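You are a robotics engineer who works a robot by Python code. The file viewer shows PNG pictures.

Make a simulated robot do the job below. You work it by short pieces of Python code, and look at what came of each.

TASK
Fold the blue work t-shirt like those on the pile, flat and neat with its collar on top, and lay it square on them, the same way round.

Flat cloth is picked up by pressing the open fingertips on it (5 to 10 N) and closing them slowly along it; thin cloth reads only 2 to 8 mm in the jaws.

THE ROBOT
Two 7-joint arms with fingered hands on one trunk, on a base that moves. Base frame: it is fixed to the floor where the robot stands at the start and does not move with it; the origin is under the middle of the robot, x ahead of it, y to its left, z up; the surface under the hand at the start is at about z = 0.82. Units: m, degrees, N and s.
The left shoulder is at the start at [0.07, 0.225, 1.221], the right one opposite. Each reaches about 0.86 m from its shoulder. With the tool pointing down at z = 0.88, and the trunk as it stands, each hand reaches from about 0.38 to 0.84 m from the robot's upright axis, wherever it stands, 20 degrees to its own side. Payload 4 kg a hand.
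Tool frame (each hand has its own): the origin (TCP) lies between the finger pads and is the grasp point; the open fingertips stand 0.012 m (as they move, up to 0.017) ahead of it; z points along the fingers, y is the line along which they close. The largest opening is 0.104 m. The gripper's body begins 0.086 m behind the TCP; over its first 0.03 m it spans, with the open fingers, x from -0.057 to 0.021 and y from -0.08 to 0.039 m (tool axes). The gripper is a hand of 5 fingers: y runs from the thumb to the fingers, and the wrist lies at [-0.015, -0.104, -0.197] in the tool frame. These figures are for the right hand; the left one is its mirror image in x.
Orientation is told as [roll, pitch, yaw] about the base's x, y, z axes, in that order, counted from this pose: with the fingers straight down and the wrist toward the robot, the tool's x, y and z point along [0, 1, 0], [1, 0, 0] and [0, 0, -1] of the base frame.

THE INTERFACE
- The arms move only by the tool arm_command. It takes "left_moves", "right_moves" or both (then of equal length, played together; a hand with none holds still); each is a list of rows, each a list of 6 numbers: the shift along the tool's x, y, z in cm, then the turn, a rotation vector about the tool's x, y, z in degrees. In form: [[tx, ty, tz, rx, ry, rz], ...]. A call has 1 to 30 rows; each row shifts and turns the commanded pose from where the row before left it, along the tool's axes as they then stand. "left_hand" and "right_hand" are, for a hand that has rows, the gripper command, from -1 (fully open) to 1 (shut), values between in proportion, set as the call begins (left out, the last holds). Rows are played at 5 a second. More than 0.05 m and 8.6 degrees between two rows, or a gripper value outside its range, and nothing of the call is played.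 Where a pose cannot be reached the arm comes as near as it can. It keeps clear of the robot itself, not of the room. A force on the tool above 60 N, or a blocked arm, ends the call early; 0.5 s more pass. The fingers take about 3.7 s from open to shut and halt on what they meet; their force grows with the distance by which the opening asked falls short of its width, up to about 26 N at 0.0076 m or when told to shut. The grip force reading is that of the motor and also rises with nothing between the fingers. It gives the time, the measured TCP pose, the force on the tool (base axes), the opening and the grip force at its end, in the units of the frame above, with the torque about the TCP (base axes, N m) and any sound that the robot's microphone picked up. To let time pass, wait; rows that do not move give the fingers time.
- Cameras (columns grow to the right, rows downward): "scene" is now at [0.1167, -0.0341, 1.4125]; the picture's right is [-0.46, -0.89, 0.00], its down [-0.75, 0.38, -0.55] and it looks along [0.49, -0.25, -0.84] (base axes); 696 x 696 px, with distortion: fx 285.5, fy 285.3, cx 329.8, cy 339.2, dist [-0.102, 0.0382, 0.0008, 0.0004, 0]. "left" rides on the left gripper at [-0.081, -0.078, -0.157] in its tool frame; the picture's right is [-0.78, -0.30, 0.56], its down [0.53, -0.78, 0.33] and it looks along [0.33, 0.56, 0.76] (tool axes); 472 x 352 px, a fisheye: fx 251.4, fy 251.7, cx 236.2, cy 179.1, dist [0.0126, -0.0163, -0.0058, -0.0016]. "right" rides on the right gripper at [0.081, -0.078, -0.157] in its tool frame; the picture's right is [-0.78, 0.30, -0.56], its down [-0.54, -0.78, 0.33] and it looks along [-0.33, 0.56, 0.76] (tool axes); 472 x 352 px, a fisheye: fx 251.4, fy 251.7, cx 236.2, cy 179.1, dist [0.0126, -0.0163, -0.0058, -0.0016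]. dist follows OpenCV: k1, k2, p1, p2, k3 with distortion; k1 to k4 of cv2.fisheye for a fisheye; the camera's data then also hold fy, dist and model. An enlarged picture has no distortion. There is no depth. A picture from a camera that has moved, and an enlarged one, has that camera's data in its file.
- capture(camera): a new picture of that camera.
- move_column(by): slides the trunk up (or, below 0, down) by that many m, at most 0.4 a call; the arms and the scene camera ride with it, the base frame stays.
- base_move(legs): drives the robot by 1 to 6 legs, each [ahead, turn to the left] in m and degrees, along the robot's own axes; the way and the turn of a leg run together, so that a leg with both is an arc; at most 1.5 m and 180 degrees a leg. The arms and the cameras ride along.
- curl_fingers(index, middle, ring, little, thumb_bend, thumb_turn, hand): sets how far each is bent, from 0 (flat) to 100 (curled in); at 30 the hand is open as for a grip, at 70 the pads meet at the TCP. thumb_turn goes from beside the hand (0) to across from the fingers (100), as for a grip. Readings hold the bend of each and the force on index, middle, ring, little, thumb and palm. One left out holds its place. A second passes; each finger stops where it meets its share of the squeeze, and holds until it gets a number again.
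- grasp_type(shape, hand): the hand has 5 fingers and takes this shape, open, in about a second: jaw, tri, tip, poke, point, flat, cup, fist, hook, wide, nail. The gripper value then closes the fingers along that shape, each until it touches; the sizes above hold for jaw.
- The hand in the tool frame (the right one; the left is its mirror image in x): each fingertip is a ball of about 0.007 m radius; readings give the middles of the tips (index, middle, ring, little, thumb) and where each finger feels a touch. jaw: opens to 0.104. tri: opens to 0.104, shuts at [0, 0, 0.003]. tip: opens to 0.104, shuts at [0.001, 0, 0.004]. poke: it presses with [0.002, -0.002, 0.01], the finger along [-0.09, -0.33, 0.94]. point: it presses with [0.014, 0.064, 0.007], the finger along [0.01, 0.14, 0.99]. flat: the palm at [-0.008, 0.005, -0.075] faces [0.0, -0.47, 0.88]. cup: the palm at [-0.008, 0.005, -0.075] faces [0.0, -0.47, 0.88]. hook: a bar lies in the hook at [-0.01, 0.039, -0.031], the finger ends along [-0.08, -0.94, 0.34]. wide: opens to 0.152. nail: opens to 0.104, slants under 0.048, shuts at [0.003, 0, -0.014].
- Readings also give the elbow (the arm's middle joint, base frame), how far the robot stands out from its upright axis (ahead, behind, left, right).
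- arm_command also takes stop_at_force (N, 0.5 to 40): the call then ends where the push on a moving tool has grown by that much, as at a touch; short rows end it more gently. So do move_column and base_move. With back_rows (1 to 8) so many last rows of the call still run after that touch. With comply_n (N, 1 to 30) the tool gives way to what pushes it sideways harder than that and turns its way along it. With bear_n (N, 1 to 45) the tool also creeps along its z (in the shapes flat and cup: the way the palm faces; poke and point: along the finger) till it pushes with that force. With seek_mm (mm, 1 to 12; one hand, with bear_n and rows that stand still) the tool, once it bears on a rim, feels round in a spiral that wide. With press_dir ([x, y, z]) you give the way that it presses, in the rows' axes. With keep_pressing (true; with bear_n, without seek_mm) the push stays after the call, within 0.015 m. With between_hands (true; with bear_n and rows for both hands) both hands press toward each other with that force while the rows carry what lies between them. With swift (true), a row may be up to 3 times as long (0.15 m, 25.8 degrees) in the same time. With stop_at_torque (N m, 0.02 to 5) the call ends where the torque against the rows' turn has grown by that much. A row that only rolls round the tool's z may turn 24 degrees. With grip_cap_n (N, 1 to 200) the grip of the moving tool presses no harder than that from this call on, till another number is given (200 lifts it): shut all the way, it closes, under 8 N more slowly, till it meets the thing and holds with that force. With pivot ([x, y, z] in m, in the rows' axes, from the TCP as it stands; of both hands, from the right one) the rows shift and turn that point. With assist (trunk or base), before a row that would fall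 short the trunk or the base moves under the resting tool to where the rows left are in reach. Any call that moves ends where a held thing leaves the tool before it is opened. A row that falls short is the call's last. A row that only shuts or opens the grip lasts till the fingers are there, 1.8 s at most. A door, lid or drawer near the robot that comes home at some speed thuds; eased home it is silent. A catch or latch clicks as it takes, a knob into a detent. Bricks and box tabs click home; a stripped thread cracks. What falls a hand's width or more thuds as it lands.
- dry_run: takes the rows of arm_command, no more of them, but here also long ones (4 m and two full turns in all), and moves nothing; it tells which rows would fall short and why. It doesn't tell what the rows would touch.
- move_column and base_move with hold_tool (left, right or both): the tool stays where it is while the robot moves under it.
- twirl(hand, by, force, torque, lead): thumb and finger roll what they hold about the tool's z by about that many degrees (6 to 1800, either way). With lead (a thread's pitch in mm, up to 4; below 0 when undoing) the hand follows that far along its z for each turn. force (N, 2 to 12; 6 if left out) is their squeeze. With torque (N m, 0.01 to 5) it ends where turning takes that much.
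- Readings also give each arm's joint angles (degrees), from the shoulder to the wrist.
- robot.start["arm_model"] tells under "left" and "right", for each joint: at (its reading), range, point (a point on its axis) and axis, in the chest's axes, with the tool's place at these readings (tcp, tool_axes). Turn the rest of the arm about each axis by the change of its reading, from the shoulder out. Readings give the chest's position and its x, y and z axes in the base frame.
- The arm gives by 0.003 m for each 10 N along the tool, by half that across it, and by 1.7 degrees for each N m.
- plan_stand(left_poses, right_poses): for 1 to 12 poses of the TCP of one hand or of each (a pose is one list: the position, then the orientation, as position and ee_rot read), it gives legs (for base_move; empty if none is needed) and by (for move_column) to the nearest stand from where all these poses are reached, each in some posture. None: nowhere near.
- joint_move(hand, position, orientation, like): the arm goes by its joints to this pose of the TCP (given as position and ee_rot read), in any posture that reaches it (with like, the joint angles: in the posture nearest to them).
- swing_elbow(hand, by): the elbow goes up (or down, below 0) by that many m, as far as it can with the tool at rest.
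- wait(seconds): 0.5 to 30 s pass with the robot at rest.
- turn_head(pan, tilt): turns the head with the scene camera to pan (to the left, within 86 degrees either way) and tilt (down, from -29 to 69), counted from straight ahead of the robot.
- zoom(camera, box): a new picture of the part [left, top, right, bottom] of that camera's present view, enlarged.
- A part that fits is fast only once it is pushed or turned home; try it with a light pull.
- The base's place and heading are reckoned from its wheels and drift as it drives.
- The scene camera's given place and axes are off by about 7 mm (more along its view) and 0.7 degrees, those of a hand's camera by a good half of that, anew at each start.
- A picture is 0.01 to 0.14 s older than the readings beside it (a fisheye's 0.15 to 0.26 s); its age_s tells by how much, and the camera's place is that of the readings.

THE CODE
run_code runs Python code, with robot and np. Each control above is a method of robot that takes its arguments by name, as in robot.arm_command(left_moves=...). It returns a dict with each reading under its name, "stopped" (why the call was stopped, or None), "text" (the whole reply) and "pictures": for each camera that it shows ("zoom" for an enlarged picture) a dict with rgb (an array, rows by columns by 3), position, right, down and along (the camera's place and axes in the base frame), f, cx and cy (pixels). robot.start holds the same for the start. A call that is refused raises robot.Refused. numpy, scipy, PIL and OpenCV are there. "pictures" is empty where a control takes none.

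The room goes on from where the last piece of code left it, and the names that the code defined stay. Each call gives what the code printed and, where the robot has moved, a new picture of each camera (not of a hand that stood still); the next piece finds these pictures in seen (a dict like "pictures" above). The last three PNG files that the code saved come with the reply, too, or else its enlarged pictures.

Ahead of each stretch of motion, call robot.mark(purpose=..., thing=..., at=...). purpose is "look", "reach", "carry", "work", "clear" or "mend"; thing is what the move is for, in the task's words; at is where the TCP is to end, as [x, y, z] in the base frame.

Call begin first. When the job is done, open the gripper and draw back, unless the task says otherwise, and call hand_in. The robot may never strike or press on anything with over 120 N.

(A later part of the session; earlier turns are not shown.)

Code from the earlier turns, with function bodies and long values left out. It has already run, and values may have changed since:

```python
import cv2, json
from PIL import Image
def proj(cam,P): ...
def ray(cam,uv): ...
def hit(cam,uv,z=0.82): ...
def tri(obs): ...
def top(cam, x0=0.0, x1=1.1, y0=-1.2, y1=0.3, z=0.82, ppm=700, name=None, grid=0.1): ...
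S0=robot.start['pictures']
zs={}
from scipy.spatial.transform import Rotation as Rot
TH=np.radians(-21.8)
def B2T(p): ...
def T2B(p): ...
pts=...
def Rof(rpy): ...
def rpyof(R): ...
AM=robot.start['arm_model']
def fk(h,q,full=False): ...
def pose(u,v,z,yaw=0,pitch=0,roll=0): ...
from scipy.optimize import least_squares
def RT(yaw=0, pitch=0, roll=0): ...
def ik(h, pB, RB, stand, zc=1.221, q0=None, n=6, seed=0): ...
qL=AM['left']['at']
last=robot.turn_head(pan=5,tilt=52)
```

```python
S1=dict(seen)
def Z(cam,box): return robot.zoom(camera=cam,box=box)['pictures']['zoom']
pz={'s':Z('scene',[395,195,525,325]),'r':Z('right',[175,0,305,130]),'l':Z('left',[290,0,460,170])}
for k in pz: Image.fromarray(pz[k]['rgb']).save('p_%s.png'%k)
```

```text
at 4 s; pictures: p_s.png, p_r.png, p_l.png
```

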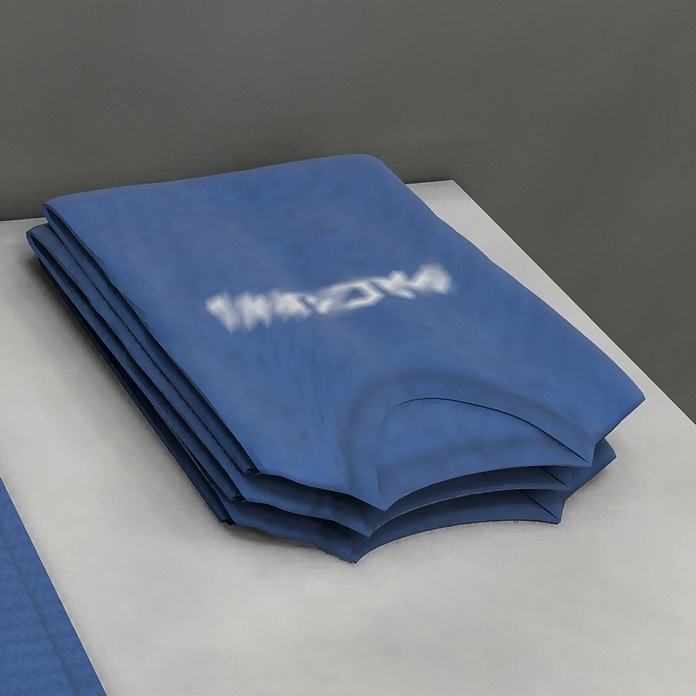

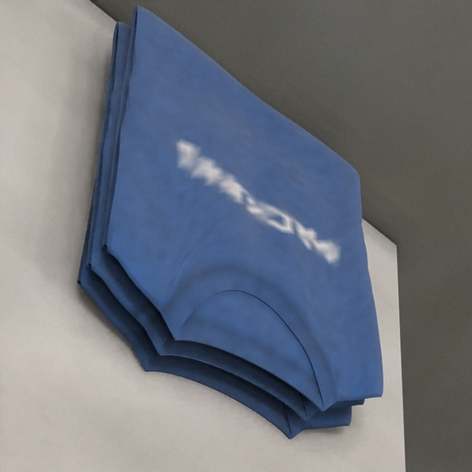

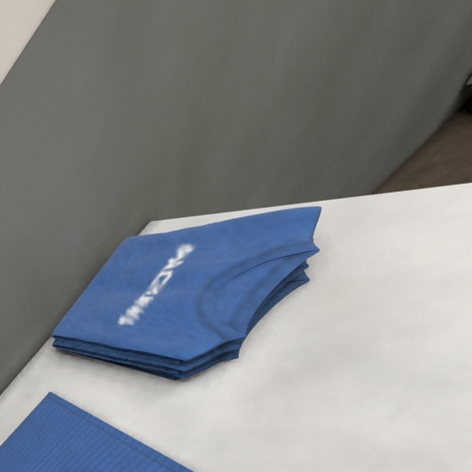

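```python
PO=dict(colL=[(384,511),(176,340),(244,337)],colR=[(591,465),(323,411),(319,249)],shL=[(259,472),(106,248),(185,361)],shR=[(645,399),(382,396),(321,207)],
 farL=[(44,204),(138,7),(52,335)],farR=[(372,156),(358,174),(130,237)],colL_b=[(355,563),(146,371),(238,358)],colR_b=[(559,523),(290,439),(309,279)],tabFR=[(453,180),(397,245),(150,221)])
for k,o in PO.items():
    p,e=tri([(pz[c],uv) for c,uv in zip('srl',o)]); p2,e2=tri([(pz[c],uv) for c,uv in zip('rl',o[1:])])
    print(k,B2T(p),np.round(e,4),B2T(p2),np.round(e2,4))
def topT(cam,u0=0.25,u1=1.12,v0=-0.85,v1=0.45,z=0.822,ppm=800,name=None,grid=0.05,marks=()):
    W=int((v1-v0)*ppm);H=int((u1-u0)*ppm)
    vv=v1-(np.arange(W)+.5)/ppm; uu=u1-(np.arange(H)+.5)/ppm
    U,V=np.meshgrid(uu,vv,indexing='ij')
    uv=proj(cam,T2B(np.stack([U,V,np.full_like(U,z)],-1))).astype(np.float32)
    im=cv2.remap(np.ascontiguousarray(cam['rgb']),uv[...,0],uv[...,1],cv2.INTER_CUBIC)
    if grid:
        o=im.copy()
        for x in np.arange(np.ceil(u0/grid)*grid,u1,grid):
            r=int((u1-x)*ppm);cv2.line(o,(0,r),(W,r),(255,255,0),1)
            for t in (im,o):cv2.putText(t,'%.2f'%x,(2,r-2),0,0.35,(255,0,0),1)
        for y in np.arange(np.ceil(v0/grid)*grid,v1,grid):
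            c=int((v1-y)*ppm);cv2.line(o,(c,0),(c,H),(255,255,0),1)
            for t in (im,o):cv2.putText(t,'%.2f'%y,(c+1,12),0,0.33,(255,0,0),1)
        im=cv2.addWeighted(im,0.78,o,0.22,0)
    for m in marks: cv2.drawMarker(im,(int((v1-m[1])*ppm),int((u1-m[0])*ppm)),(255,0,0),cv2.MARKER_CROSS,10,1)
    if name: Image.fromarray(im).save(name)
    return im
topT(S1['scene'],name='a.png');topT(S1['right'],name='b.png');topT(S1['left'],name='c.png')
```

```text
colL [ 0.6779 -0.5659  0.8524] [0.0107 0.0039 0.0072] [ 0.6729 -0.5678  0.8588] [0.0005 0.0005]
colR [ 0.6911 -0.7085  0.857 ] [0.0114 0.0037 0.0084] [ 0.6881 -0.7119  0.8611] [0.0029 0.0029]
shL [ 0.7146 -0.4985  0.8616] [0.0099 0.0027 0.0076] [ 0.7084 -0.5003  0.8689] [0.0011 0.0011]
shR [ 0.7297 -0.7624  0.8712] [0.0121 0.005  0.0074] [ 0.7278 -0.7671  0.8747] [0.0016 0.0016]
farL [ 1.0349 -0.4758  0.8566] [0.0111 0.0043 0.0084] [ 1.0192 -0.4766  0.8682] [0.0004 0.0004]
farR [ 1.0326 -0.7358  0.8702] [0.0141 0.0053 0.009 ] [ 1.0247 -0.7379  0.8766] [0.0012 0.0012]
colL_b [ 0.6741 -0.5614  0.8141] [0.0112 0.0039 0.0077] [ 0.6685 -0.563   0.822 ] [0.0006 0.0006]
colR_b [ 0.6844 -0.705   0.8168] [0.0119 0.0035 0.0087] [ 0.681  -0.7075  0.8225] [0.0027 0.0027]
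tabFR [ 1.087  -0.8592  0.8112] [0.0142 0.0059 0.0083] [ 1.083  -0.8627  0.817 ] [0.0011 0.0011]
at 4 s; pictures: a.png, b.png, c.png
```

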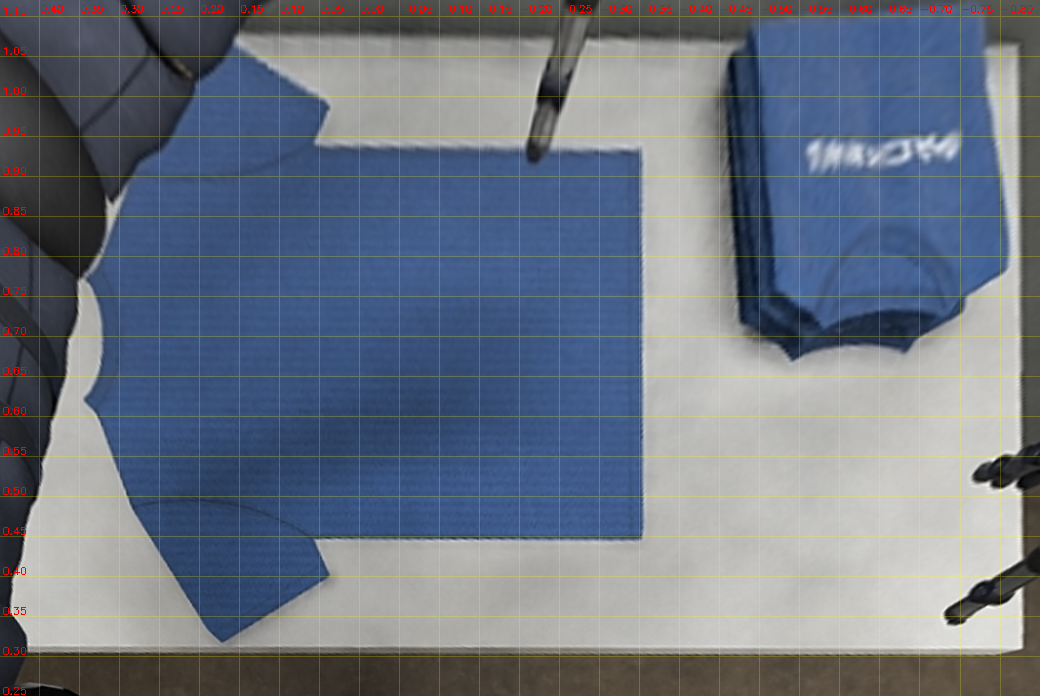

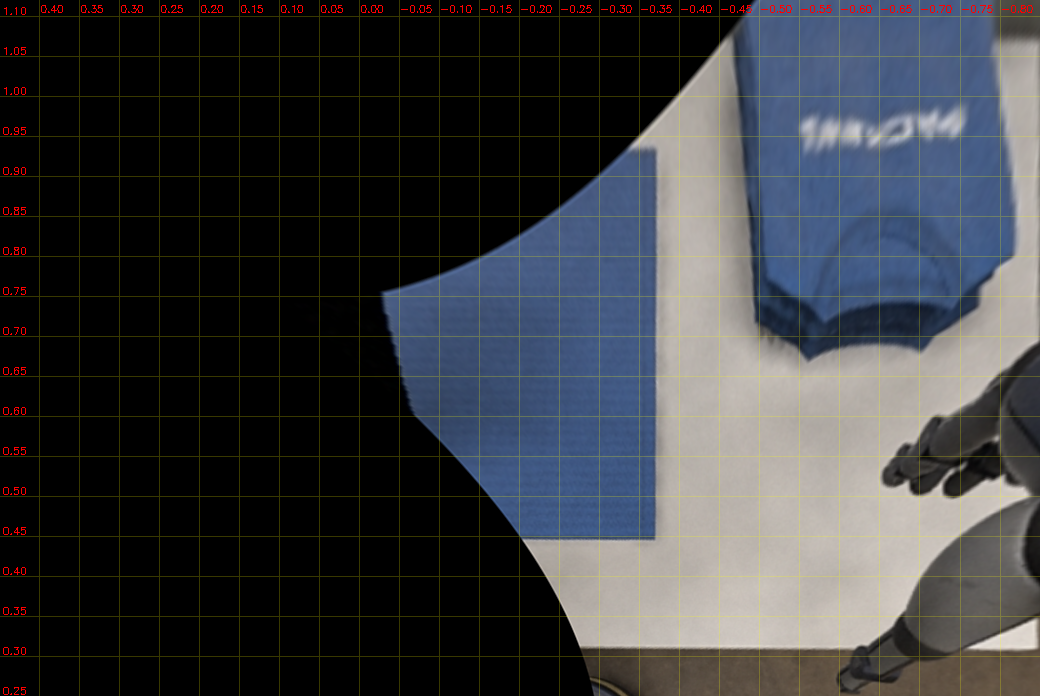

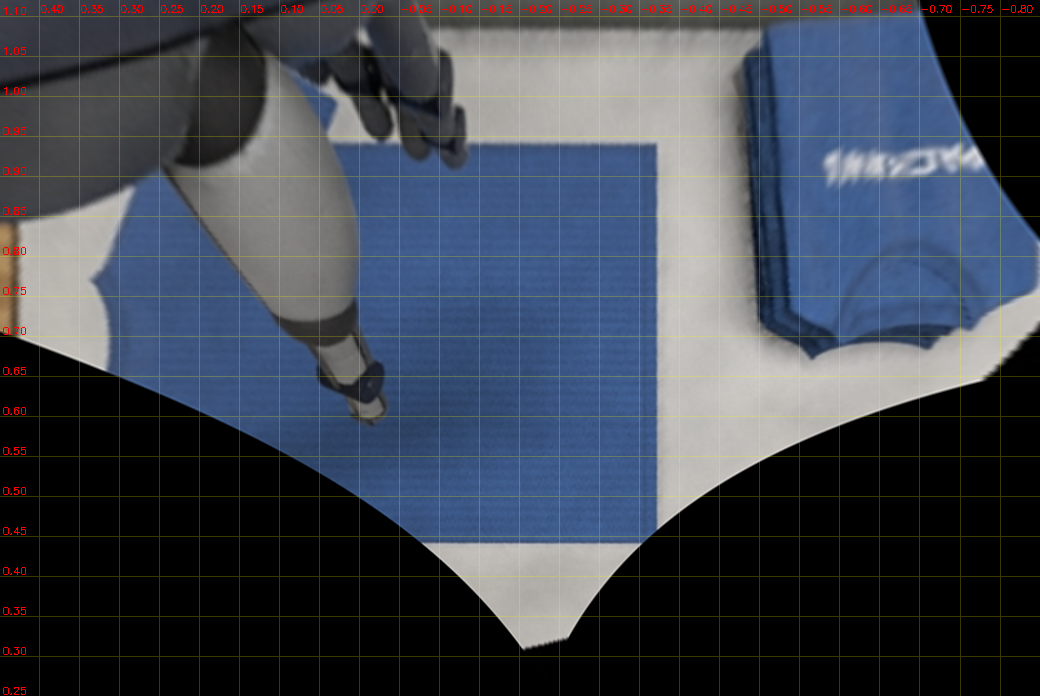

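```python
sz=Z('scene',[150,230,450,530]); rz=Z('right',[40,0,210,170]); lz=Z('left',[272,60,472,260])
Image.fromarray(sz['rgb']).save('a.png');Image.fromarray(np.hstack([rz['rgb'],lz['rgb']])).save('b.png')
k=3
Image.fromarray(np.hstack([cv2.resize(S0['left']['rgb'][20:270,260:410],None,fx=k,fy=k,interpolation=cv2.INTER_CUBIC),cv2.resize(S0['right']['rgb'][0:250,0:250],None,fx=k,fy=k,interpolation=cv2.INTER_CUBIC)])).save('c.png')
```

```text
at 4 s; pictures: a.png, b.png, c.png
```

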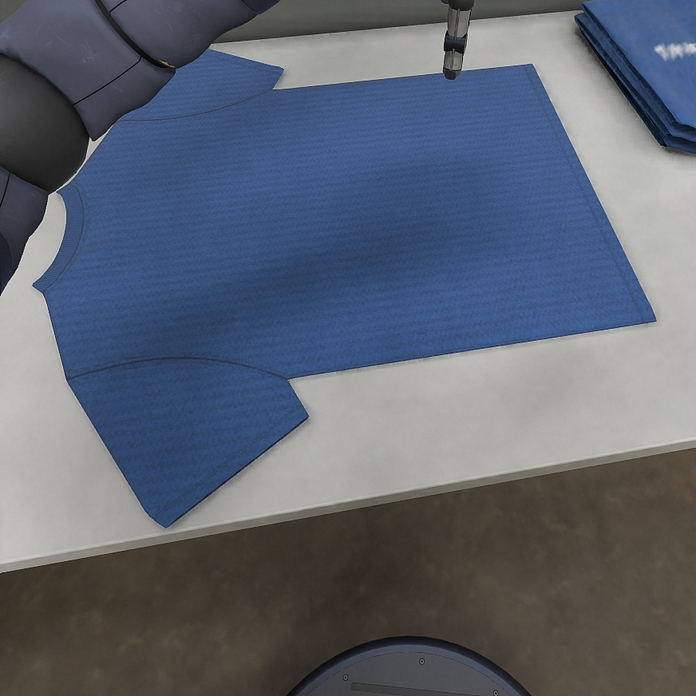

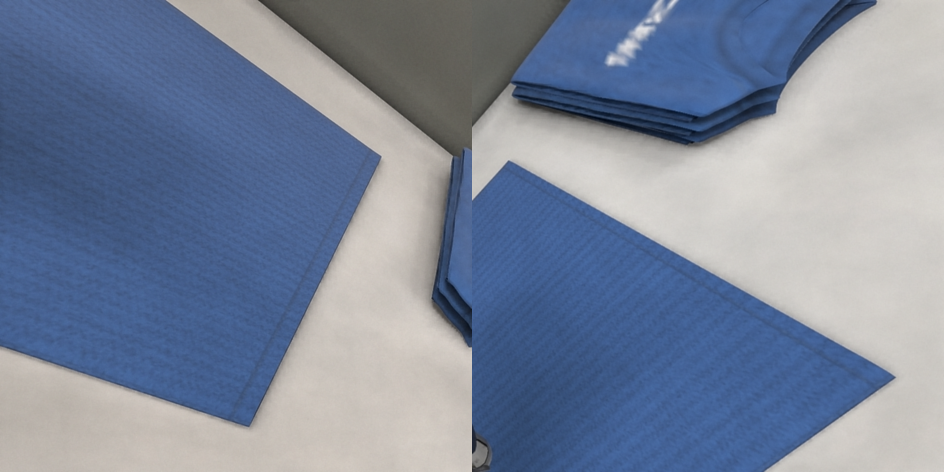

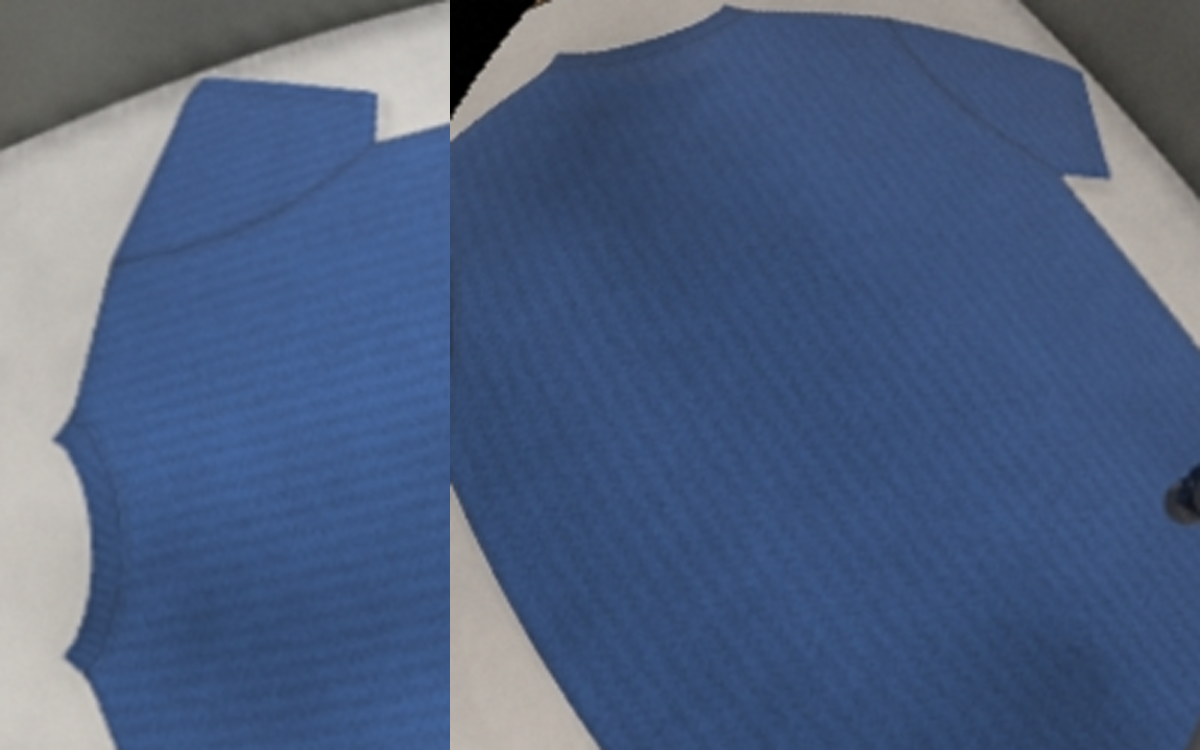

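```python
def axes(c): return np.array([c['right'],c['down'],c['along']]).T
def corr(cam,parent,d):
    A=axes(parent);Rw=Rot.from_rotvec(A@d[3:]).as_matrix();c=dict(cam)
    c['position']=cam['position']+A@d[:3]
    for k in('right','down','along'): c[k]=Rw@cam[k]
    return c
OBS=[] # (name, camkey, epoch, cam, parent, uv, sigma_px)
for k,(n,uv) in pts.items():
    if not k.startswith('tab') or k=='tab_fr': OBS.append((k if k!='tab_fr' else 'tabFR','scene',0,zs[n],S0['scene'],uv,2))
for k,uv in dict(far_low=(283,68),far_pit=(274,90),near_col=(33,286),near_sh=(67,380),near_tip=(166,528),near_low=(309,417),near_pit=(288,380),near_hem=(656,321),far_hem=(533,64)).items(): OBS.append((k,'scene',1,sz,S1['scene'],uv,1.5))
for k,uv in dict(near_hem=(250,426),far_hem=(381,157)).items(): OBS.append((k,'right',1,rz,S1['right'],uv,1.5))
for k,uv in dict(near_hem=(895-472,377),far_hem=(509-472,161)).items(): OBS.append((k,'left',1,lz,S1['left'],uv,1.5))
for k,uv in dict(far_tip=(204,78),far_low=(377,94),far_pit=(376,142),far_sh=(113,265),far_col=(54,439),near_col=(65,657)).items(): OBS.append((k,'left',0,S0['left'],S0['left'],((uv[0]+.5)/3-.5+260,(uv[1]+.5)/3-.5+20),.8))
for k,uv in dict(far_tip=(1081,72),far_low=(1110,178),far_pit=(1063,176),far_sh=(888,18),far_col=(725,5),near_col=(557,53)).items(): OBS.append((k,'right',0,S0['right'],S0['right'],((uv[0]-450+.5)/3-.5,(uv[1]+.5)/3-.5),.8))
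for k,o in PO.items():
    for c,key,uv in zip('srl',('scene','right','left'),o): OBS.append((k,key,1,pz[c],S1[key],uv,8 if k.startswith('far') else 2))
names=sorted({o[0] for o in OBS})
P0=np.array([tri([(o[3],o[5]) for o in OBS if o[0]==n])[0] if n in PO else hit(*[(o[3],o[5]) for o in OBS if o[0]==n][0]) for n in names])
CK=['scene','left','right']
def res(x):
    D=dict(zip(CK,x[:18].reshape(3,6)));od=x[18:21];zt=x[21];P=dict(zip(names,x[22:].reshape(-1,3)));r=[]
    for n,ck,ep,cam,par,uv,s in OBS:
        p=P[n]
        if ep==0: p=Rot.from_euler('z',od[2]).apply(p)+[od[0],od[1],0]
        r+=list((proj(corr(cam,par,D[ck]),p)-uv)/s)
    for ck in CK:
        s=1 if ck=='scene' else .55
        r+=list(D[ck][:3]/(0.005*s))+list(D[ck][3:]/(np.radians(.5)*s))
    r+=list(od/[.004,.004,np.radians(.6)]);r.append((zt-.82)/.004)
    for n in names:
        if n not in PO: r.append((P[n][2]-zt-.003)/.001)
    r.append((P['tabFR'][2]-zt)/.001)
    return np.array(r)
sol=least_squares(res,np.r_[np.zeros(21),.82,P0.ravel()],loss='soft_l1')
x=sol.x;CAL=dict(zip(CK,x[:18].reshape(3,6)))
for k in CK: print(k,CAL[k][:3],np.degrees(CAL[k][3:]))
print('odo',x[18:20],np.degrees(x[20]),'zt',x[21],'rms',np.sqrt(np.mean(sol.fun**2)))
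PT={n:B2T(p) for n,p in zip(names,x[22:].reshape(-1,3))}
for n in names: print(n,PT[n])
def C(key,cam=None,parent=None):
    cam=cam or seen[key];return corr(cam,parent or cam,CAL[key])
def ZC(key,box):
    par=robot.capture(camera=key)['pictures'][key]
    return corr(Z(key,box),par,CAL[key])
```

```text
scene [ 0.0034  0.0012 -0.0065] [ 0.2782  0.4191 -0.0311]
left [-0.001   0.0004  0.0038] [ 0.0517 -0.1664  0.1829]
right [-0.0002  0.0002 -0.0051] [ 0.0077 -0.0858 -0.0133]
odo [-0.0001  0.0003] 0.3331563018986701 zt 0.817892759650537 rms 0.41103626862101716
colL [ 0.6769 -0.5667  0.8562]
colL_b [ 0.6728 -0.5618  0.8181]
colR [ 0.6915 -0.712   0.8582]
colR_b [ 0.684  -0.7074  0.8184]
farL [ 1.0234 -0.4728  0.8672]
farR [ 1.0355 -0.7388  0.8728]
far_col [0.773  0.3366 0.8207]
far_hem [ 0.9362 -0.3687  0.821 ]
far_low [0.9923 0.0288 0.8211]
far_pit [0.9439 0.0467 0.8207]
far_sh [0.9073 0.2747 0.8207]
far_tip [1.0755 0.1598 0.821 ]
near_col [0.6191 0.3375 0.8208]
near_hem [ 0.4444 -0.366   0.8209]
near_low [0.399  0.0299 0.8209]
near_pit [0.4448 0.0489 0.8209]
near_sh [0.4848 0.2777 0.8209]
near_tip [0.3148 0.165  0.8209]
shL [ 0.7107 -0.4975  0.8681]
shR [ 0.7321 -0.7683  0.8709]
tabFR [ 1.0807 -0.8566  0.8178]
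at 4 s; pictures: none, as the robot has not moved
```

```python
from scipy.spatial.transform import Slerp
from scipy.interpolate import PchipInterpolator
ZT=0.818
def cur(h): return np.array(last[h+'_position']),Rof(last[h+'_ee_rot'])
def curT(h):
    p,R=cur(h);return B2T(p),rpyof(Rot.from_euler('z',-TH).as_matrix()@R)
def rows_from(p,R,poses):
    out=[]
    for q,Q in poses:
        out.append([float(a) for a in np.r_[R.T@(q-p)*100,np.degrees(Rot.from_matrix(R.T@Q).as_rotvec())]]);p,R=q,Q
    return out
def W(u,v,z,yaw=0,pitch=0,roll=0): return (T2B([u,v,z]),RT(yaw,pitch,roll))
def ease(t,a=0.25):
    t=np.asarray(t,float);v=1/(1-a)
    return np.where(t<a,v*t*t/(2*a),np.where(t>1-a,1-v*(1-t)**2/(2*a),v*(t-a/2)))
def path(h,wps,n,ts=None,start=None,a=0.25):
    p,R=start or cur(h);P=np.array([p]+[w[0] for w in wps]);Rs=Rot.from_matrix([R]+[w[1] for w in wps])
    if ts is None:
        d=np.linalg.norm(np.diff(P,axis=0),axis=1)+1e-4+0.1*(Rs[:-1].inv()*Rs[1:]).magnitude();ts=np.r_[0,np.cumsum(d)]/d.sum()
    else: ts=np.r_[0,ts]
    ts[-1]=1;s=np.clip(ease(np.arange(1,n+1)/n,a),0,1)
    pp=PchipInterpolator(ts,P)(s) if len(P)>2 else P[0]+s[:,None]*(P[1]-P[0])
    rr=Slerp(ts,Rs)(s).as_matrix()
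    return rows_from(p,R,list(zip(pp,rr)))
def show(r=None):
    r=r or last
    print('stopped',r['stopped'],'clock',r['clock'],'base',B2T(r['robot x, y, heading'][:2]+[0])[:2],round(r['robot x, y, heading'][2]-np.degrees(TH),1),'chest z',r['chest position'][2])
    for h in('left','right'):
        p,e=curT(h);print(h,p,e.round(1),'F',r[h+'_force'],'open',r[h+'_opening'],'grip',r[h+'_grasp_force'],'ff',r[h+'_finger forces'],'q',r[h+'_joint angles'],'elb',B2T(r[h+'_elbow']))
    known=set(robot.start.keys())
    for ln in r['text'].split('\n'):
        if ln.split(':')[0] not in known: print('  >',ln)
def go(**kw):
    global last
    last=robot.arm_command(**kw);show();return last
def gval(o): return 1-2*o/0.104
def dirv(yaw): return np.array([np.cos(np.radians(yaw)),np.sin(np.radians(yaw))])
OPEN=0.04;HALF=OPEN/2+0.007
yL,yR=-35,45
thL=PT['near_tip'][:2]+0.016*dirv(-11);thR=PT['near_hem'][:2]+0.012*dirv(45)
gL=thL+HALF*dirv(yL);gR=thR+HALF*dirv(yR);print(gL,gR)
lm=path('left',[W(*(gL+[.03,-.03]),.96,yL),W(*gL,.885,yL)],16)
rm=path('right',[W(*(gR+[-.01,-.02]),.94,yR-10),W(*gR,.885,yR)],16)
print(robot.dry_run(left_moves=lm,right_moves=rm)['text'])
```

```text
[0.3526 0.1464] [ 0.472  -0.3384]
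left hand would fall short: row 10, 11, 12, 13, 14, 15 (row 10: joint 4 at its end (1 is at the shoulder); short by 0.031 m and 2.0 degrees; the last pose is in reach with the trunk moved by 0.05 m; with assist the robot looks for a place from which the rows are in reach)
left fingertips at the last pose, as now bent (base frame): [[0.408, -0.047, 0.882], [0.423, -0.038, 0.881], [0.438, -0.03, 0.885], [0.449, -0.019, 0.904], [0.349, 0.054, 0.883]]
right fingertips at the last pose, as now bent (base frame): [[0.363, -0.461, 0.882], [0.371, -0.477, 0.881], [0.377, -0.492, 0.885], [0.381, -0.507, 0.904], [0.258, -0.513, 0.883]]
at 4 s; pictures: scene
```

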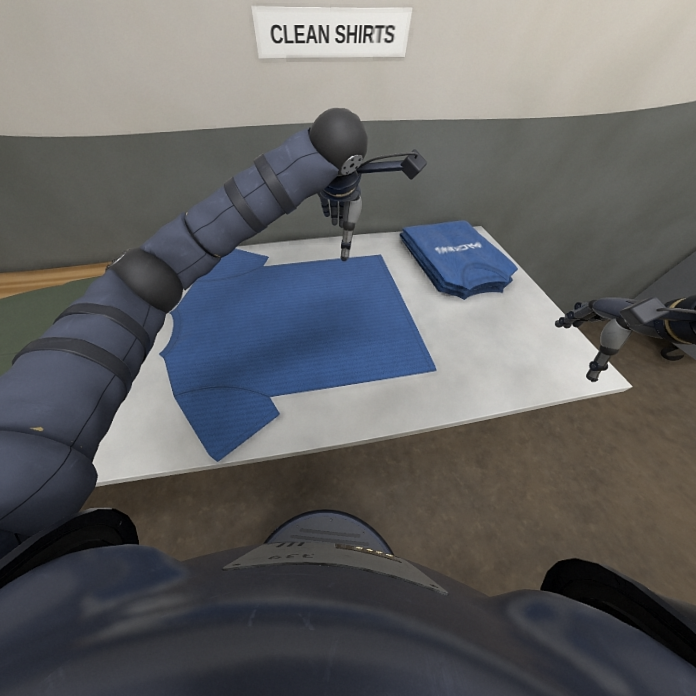

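```python
yL=-55
gL=PT['near_tip'][:2]+0.020*np.array([.833,.553])+(HALF+0.006)*dirv(-56.4);print(gL)
lm=path('left',[W(*(gL+[.06,-.05]),.94,yL+5),W(*gL,.878,yL)],16)
rm=path('right',[W(*(gR+[-.01,-.02]),.93,yR-10),W(*gR,.878,yR)],16)
r=robot.dry_run(left_moves=lm,right_moves=rm);print(r['text'])
if 'fall short' not in r['text']:
    robot.mark(purpose='reach',thing='blue work t-shirt, near sleeve and hem corner',at=list(T2B([*gL,.838])))
    go(left_moves=lm,right_moves=rm,left_hand=gval(OPEN),right_hand=gval(OPEN))
    print(last['left_fingertips'],last['right_fingertips'])
```

```text
[0.3497 0.1485]
left hand would fall short: row 13, 14 (row 13: joint 4 at its end (1 is at the shoulder); short by 0.024 m and 1.0 degrees; the last pose is in reach with the trunk moved by 0.05 m; with assist the robot looks for a place from which the rows are in reach)
left fingertips at the last pose, as now bent (base frame): [[0.387, -0.05, 0.875], [0.404, -0.047, 0.874], [0.421, -0.044, 0.878], [0.435, -0.038, 0.897], [0.366, 0.065, 0.876]]
right fingertips at the last pose, as now bent (base frame): [[0.363, -0.461, 0.875], [0.37, -0.477, 0.874], [0.377, -0.492, 0.878], [0.381, -0.507, 0.897], [0.258, -0.513, 0.876]]
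at 4 s; pictures: scene
```

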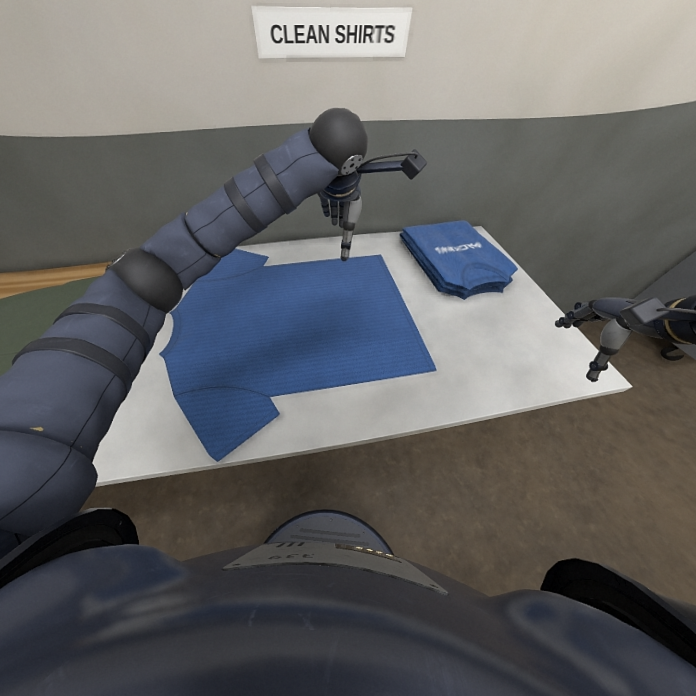

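```python
for yL in (-60,-66,-72):
    gL=PT['near_tip'][:2]+0.025*np.array([.833,.553])+(HALF+0.006)*dirv(-56.4)
    lm=path('left',[W(*(gL+[.10,-.04]),.93,yL+5),W(*gL,.872,yL)],16)
    lm2=lm+[[0,0,1.2,0,0,0]]*3
    r=robot.dry_run(left_moves=lm2);print(yL,gL,r['text'])
print(r.keys())
```

```text
-60 [0.3539 0.1513] every row is in reach
left fingertips at the last pose, as now bent (base frame): [[0.387, -0.049, 0.833], [0.404, -0.048, 0.832], [0.421, -0.046, 0.836], [0.435, -0.041, 0.855], [0.376, 0.068, 0.834]]
-66 [0.3539 0.1513] every row is in reach
left fingertips at the last pose, as now bent (base frame): [[0.381, -0.049, 0.833], [0.398, -0.049, 0.832], [0.415, -0.05, 0.836], [0.43, -0.046, 0.855], [0.383, 0.068, 0.834]]
-72 [0.3539 0.1513] every row is in reach
left fingertips at the last pose, as now bent (base frame): [[0.375, -0.049, 0.833], [0.392, -0.051, 0.832], [0.409, -0.053, 0.836], [0.424, -0.051, 0.855], [0.388, 0.068, 0.834]]
dict_keys(['stopped', 'text', 'every row is in reach', 'left fingertips at the last pose, as now bent (base frame)', 'pictures'])
at 4 s; pictures: scene
```

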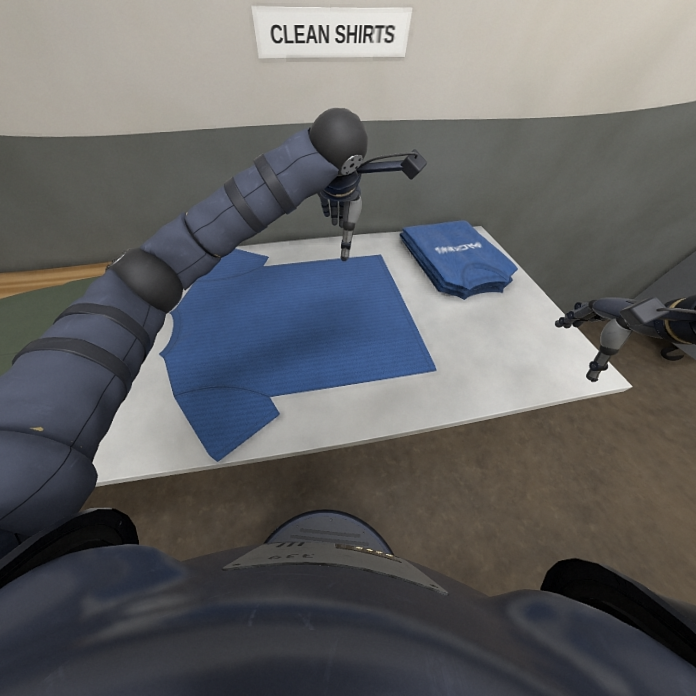

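```python
yL=-60
lm=path('left',[W(*(gL+[.10,-.04]),.93,yL+5),W(*gL,.862,yL)],17)
rm=path('right',[W(*(gR+[-.015,-.025]),.92,yR-10),W(*gR,.862,yR)],17)
robot.mark(purpose='reach',thing='blue work t-shirt, near sleeve and hem corner',at=list(T2B([*gL,.838])))
go(left_moves=lm,right_moves=rm,left_hand=gval(OPEN),right_hand=gval(OPEN))
print(last['left_fingertips'],last['right_fingertips'])
```

```text
stopped None clock 8.6 base [0.0034 0.0036] -15.2 chest z 1.2218
left [0.3533 0.1519 0.8623] [  0.1   0.2 -59.9] F [1.0, 1.4, -0.1] open 0.0386 grip 0.0 ff [0.0, 0.1, 0.0, 0.0, 0.0, 0.1] q [20.0, 88.8, -63.7, 140.9, 34.3, -30.6, 28.5] elb [0.229  0.5127 1.201 ]
right [ 0.472  -0.3383  0.8624] [-0.1 -0.2 45. ] F [0.9, 1.0, -0.6] open 0.041 grip 0.2 ff [0.0, 0.1, 0.0, 0.0, 0.1, 0.0] q [34.7, 42.1, -37.0, 93.0, 72.2, -67.1, -33.7] elb [ 0.1043 -0.4817  1.023 ]
  > left joints allow a turn about the tool's z of: [0.0, -10.0]
  > right joints allow a turn about the tool's z of: [120.0, -150.0]
[[-0.0057, 0.0267, 0.004], [0.0106, 0.0273, 0.0033], [0.0272, 0.0277, -0.0001], [0.0423, 0.0292, -0.012], [0.0003, -0.0285, 0.0025]] [[0.0067, 0.0272, 0.0043], [-0.0116, 0.0267, 0.0044], [-0.0268, 0.0284, 0.0], [-0.0423, 0.0297, -0.0122], [0.0, -0.029, 0.0026]]
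at 9 s; pictures: scene, right, left
```

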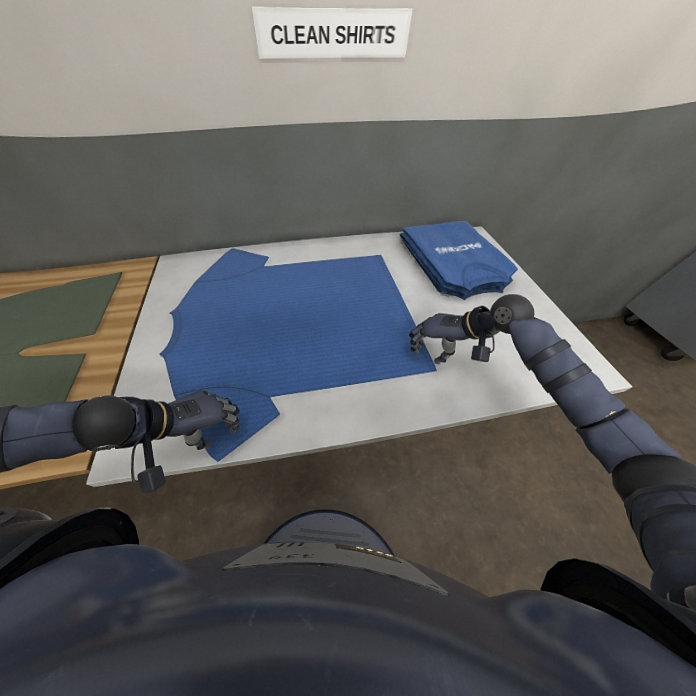

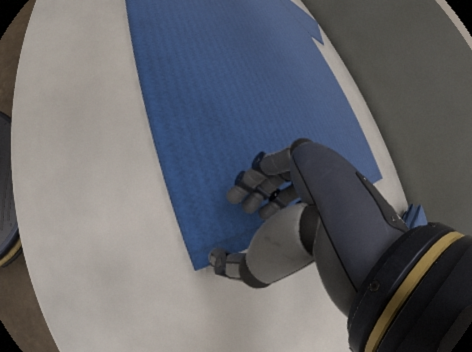

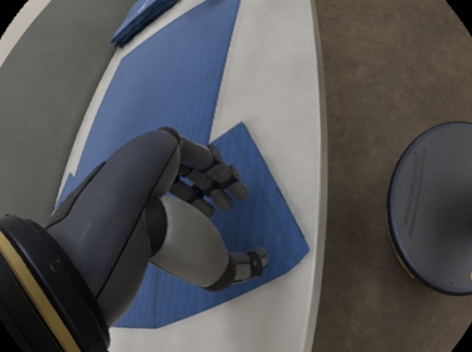

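```python
def tipsB(h):
    p,R=cur(h);return p+np.array(last[h+'_fingertips'])@R.T
def overlay(h,zc=0.821,k=2,extra=()):
    c=C(h);im=cv2.resize(c['rgb'],None,fx=k,fy=k,interpolation=cv2.INTER_CUBIC)
    for t in tipsB(h):
        a=(proj(c,t)+.5)*k;b=(proj(c,[t[0],t[1],zc])+.5)*k
        cv2.circle(im,tuple(a.astype(int)),3,(0,255,0),1);cv2.circle(im,tuple(b.astype(int)),3,(255,0,0),-1)
    for e in extra: cv2.circle(im,tuple(((proj(c,e)+.5)*k).astype(int)),2,(255,255,0),-1)
    return im
col=[[r*np.cos(a),r*np.sin(a),z] for r in(0.1,) for a in np.linspace(0,6.28,40) for z in (.3,.5,.7,.82)]
Image.fromarray(overlay('left',extra=col+[T2B(PT['near_tip'])])).save('a.png');Image.fromarray(overlay('right',extra=[T2B(PT['near_hem'])])).save('b.png')
print(B2T(hit(C('left'),(309,250),.821)),B2T(hit(C('right'),(195,270),.821)))
```

```text
[0.3121 0.1646 0.821 ] [ 0.445 -0.365  0.821]
at 9 s; pictures: a.png, b.png
```

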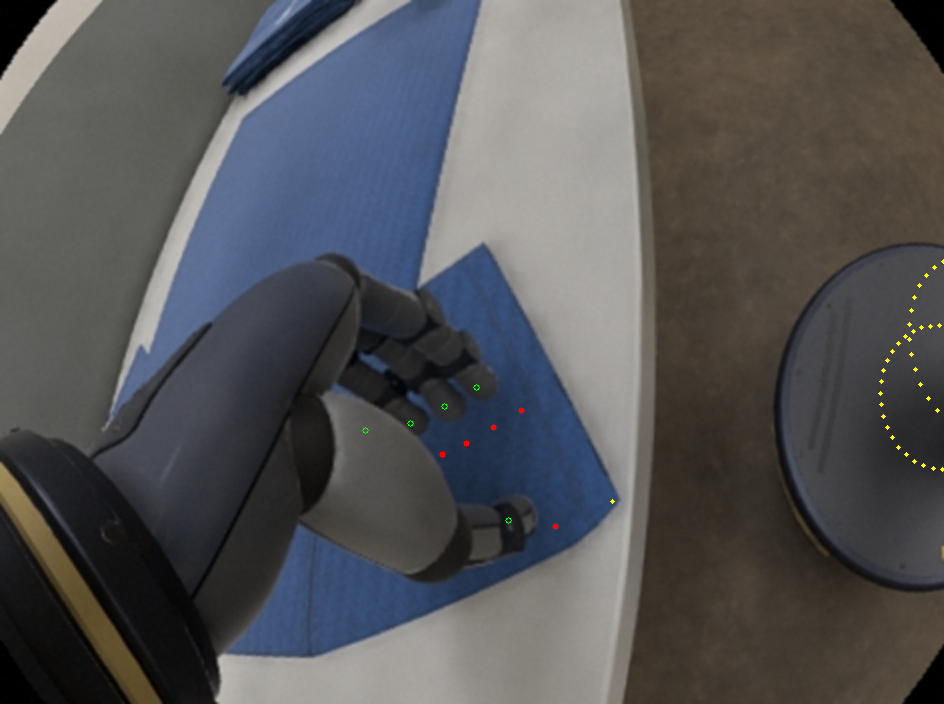

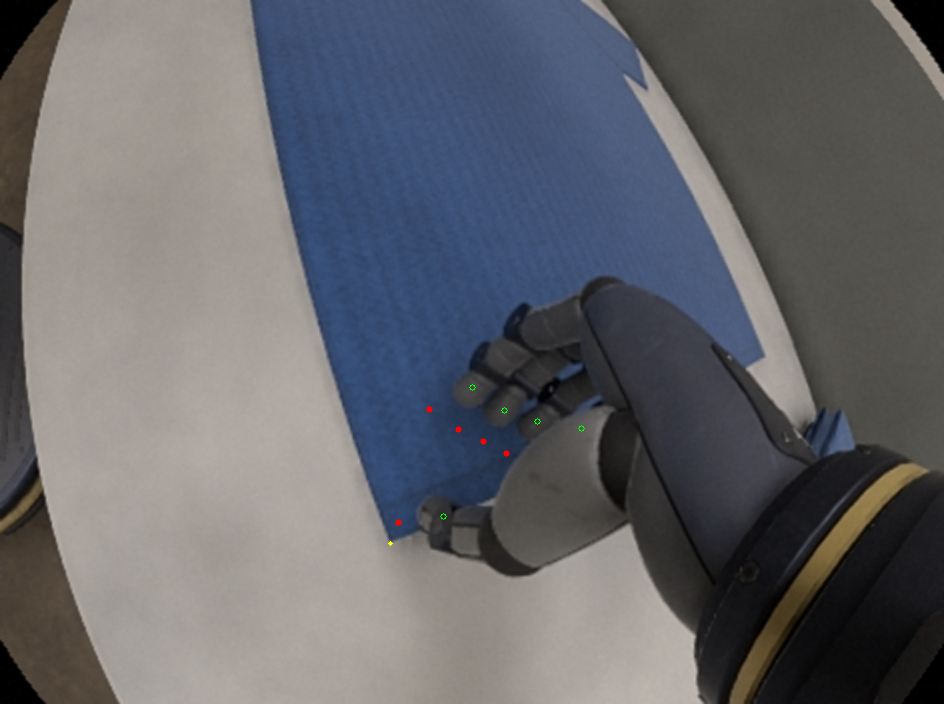

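```python
Z6=[0,0,0,0,0,0]
rows=[[0,0,0.45,-0.55,0,0]]*3+[Z6]*7
go(left_moves=rows,right_moves=rows,bear_n=7)
print(last['left_fingertips'],last['right_fingertips'])
```

```text
stopped None clock 11.0 base [0.0034 0.0036] -15.2 chest z 1.2218
left [0.3529 0.1505 0.8326] [  0.1  -1.6 -60.1] F [0.2, 1.5, 7.9] open 0.0396 grip 0.1 ff [0.1, 0.0, 0.0, 0.0, 0.1, 0.0] q [16.7, 85.5, -65.7, 136.6, 25.2, -26.7, 32.6] elb [0.2323 0.5097 1.182 ]
right [ 0.472  -0.3383  0.8337] [-0.3 -1.3 44.9] F [-0.1, -1.1, 7.3] open 0.0403 grip 0.1 ff [0.0, 0.0, 0.1, 0.0, 0.0, 0.0] q [32.2, 41.1, -37.1, 90.1, 72.1, -63.3, -37.3] elb [ 0.0995 -0.475   1.013 ]
  > left_mean force: [1.2, 1.61, 3.79]
  > right_mean force: [-0.3, -1.03, 5.24]
  > left joints allow a turn about the tool's z of: [0.0, -40.0]
  > right joints allow a turn about the tool's z of: [150.0, -140.0]
[[-0.0057, 0.0267, 0.004], [0.0106, 0.0273, 0.0033], [0.0272, 0.0277, -0.0001], [0.0423, 0.0292, -0.012], [0.0016, -0.0284, 0.0026]] [[0.0067, 0.0272, 0.0043], [-0.0116, 0.0267, 0.0044], [-0.0268, 0.0284, 0.0], [-0.0423, 0.0297, -0.0122], [0.0, -0.029, 0.0026]]
at 11 s; pictures: scene, right, left
```

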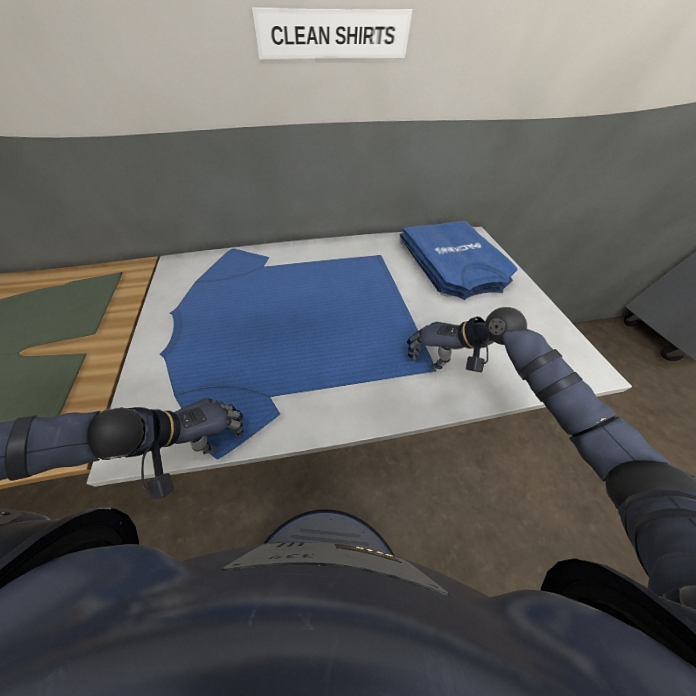

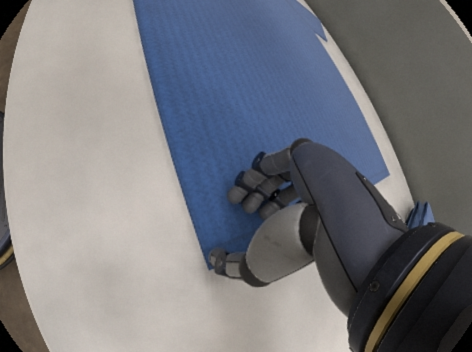

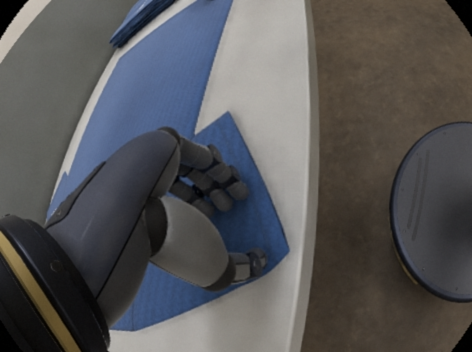

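```python
rows=[[0,0.17,0,0,0,0]]*7+[Z6]*4
go(left_moves=rows,right_moves=rows,bear_n=7,left_hand=1,right_hand=1)
print(last['left_fingertips'],last['right_fingertips'])
a=Z('left',[170,130,330,290]);b=Z('right',[150,140,310,300])
Image.fromarray(np.hstack([a['rgb'],b['rgb']])).save('a.png')
```

```text
stopped None clock 14.2 base [0.0034 0.0036] -15.2 chest z 1.2218
left [0.359  0.1406 0.8324] [  0.1  -1.8 -60. ] F [-0.2, 2.2, 7.1] open 0.0 grip 26.5 ff [0.0, 0.0, 0.1, 0.0, 0.0, 0.0] q [17.8, 83.2, -65.3, 136.1, 27.0, -28.8, 31.2] elb [0.2357 0.5068 1.17  ]
right [ 0.4811 -0.329   0.8343] [-0.3 -1.7 45. ] F [-0.4, -0.7, 5.2] open 0.0 grip 26.0 ff [0.0, 0.0, 0.0, 0.1, 0.0, 0.0] q [33.2, 39.4, -37.8, 89.1, 71.2, -63.2, -36.8] elb [ 0.1081 -0.4694  1.011 ]
  > left_mean force: [-0.37, 2.84, 6.8]
  > right_mean force: [-0.72, -1.32, 6.94]
  > left joints allow a turn about the tool's z of: [0.0, -50.0]
  > right joints allow a turn about the tool's z of: [150.0, -140.0]
[[-0.0069, -0.0004, 0.0032], [0.0125, -0.0007, 0.0039], [0.0272, -0.0011, 0.0014], [0.0422, 0.0021, -0.0132], [-0.0008, -0.0152, 0.003]] [[0.0066, 0.004, 0.0052], [-0.0138, 0.004, 0.0059], [-0.0279, 0.0006, 0.0009], [-0.0431, 0.0015, -0.0119], [-0.0009, -0.0091, 0.0047]]
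at 14 s; pictures: scene, right, left, a.png
```

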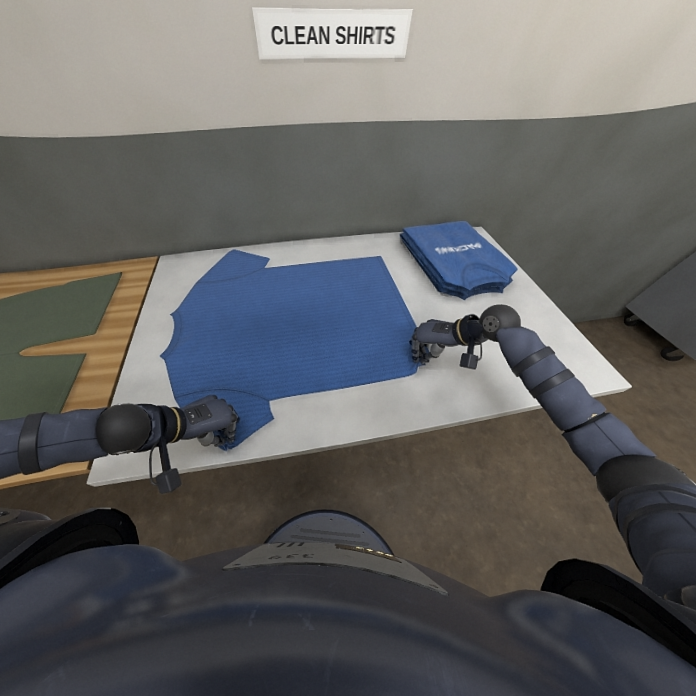

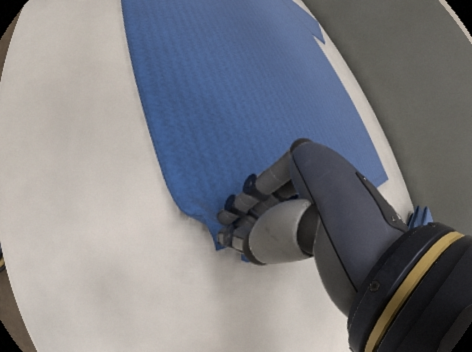

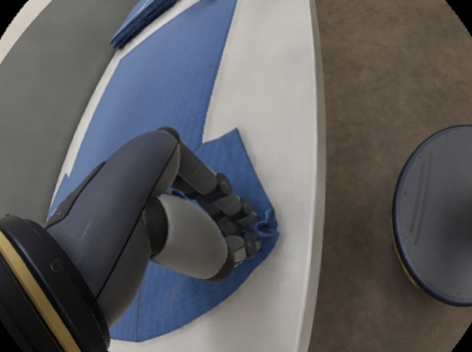

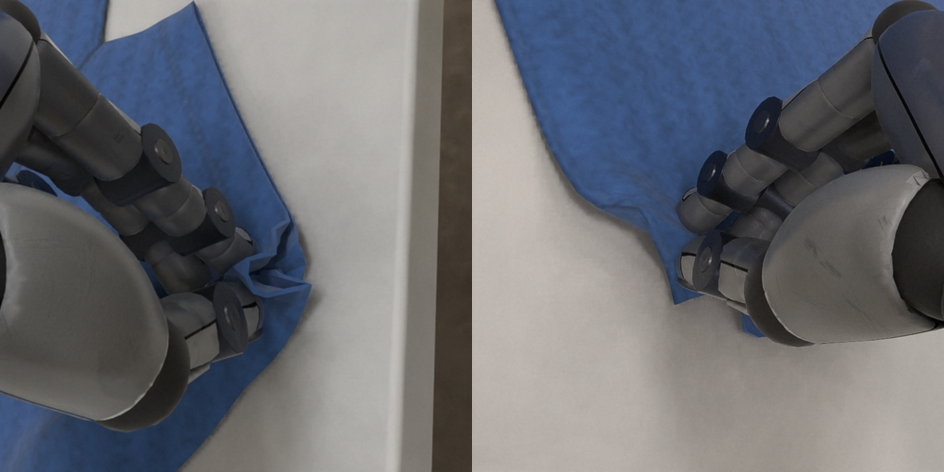

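```python
robot.mark(purpose='work',thing='blue work t-shirt, fold the near side in',at=list(T2B([.74,.14,.85])))
pL,_=curT('left');pR,_=curT('right')
lm=path('left',[W(pL[0]+.004,pL[1],.86,-60),W(pL[0]+.028,pL[1],.895,-60)],5)
rm=path('right',[W(pR[0]+.002,pR[1],.85,45),W(pR[0]+.010,pR[1],.868,45)],5)
go(left_moves=lm,right_moves=rm)
a=Z('left',[150,110,350,310]);b=Z('right',[130,120,330,320])
Image.fromarray(np.hstack([a['rgb'],b['rgb']])).save('a.png')
Image.fromarray(Z('scene',[150,200,490,540])['rgb']).save('b.png')
```

```text
stopped None clock 15.7 base [0.0033 0.0036] -15.2 chest z 1.2218
left [0.3882 0.1406 0.8932] [ -0.1  -0.1 -60.1] F [0.0, 1.3, -1.0] open 0.0 grip 25.9 ff [0.1, 0.1, 0.0, 0.0, 0.0, 0.0] q [27.5, 86.8, -59.6, 139.1, 51.8, -35.9, 17.8] elb [0.2368 0.5094 1.195 ]
right [ 0.4911 -0.3297  0.8635] [ 0.4  0.1 45. ] F [0.3, -1.8, -0.7] open 0.0 grip 26.0 ff [0.0, 0.0, 0.1, 0.0, 0.0, 0.1] q [37.7, 38.8, -38.2, 89.1, 71.2, -68.3, -33.7] elb [ 0.1259 -0.4709  1.022 ]
  > left joints allow a turn about the tool's z of: [220.0, -10.0]
  > right joints allow a turn about the tool's z of: [140.0, -140.0]
at 16 s; pictures: scene, right, left, a.png, b.png
```

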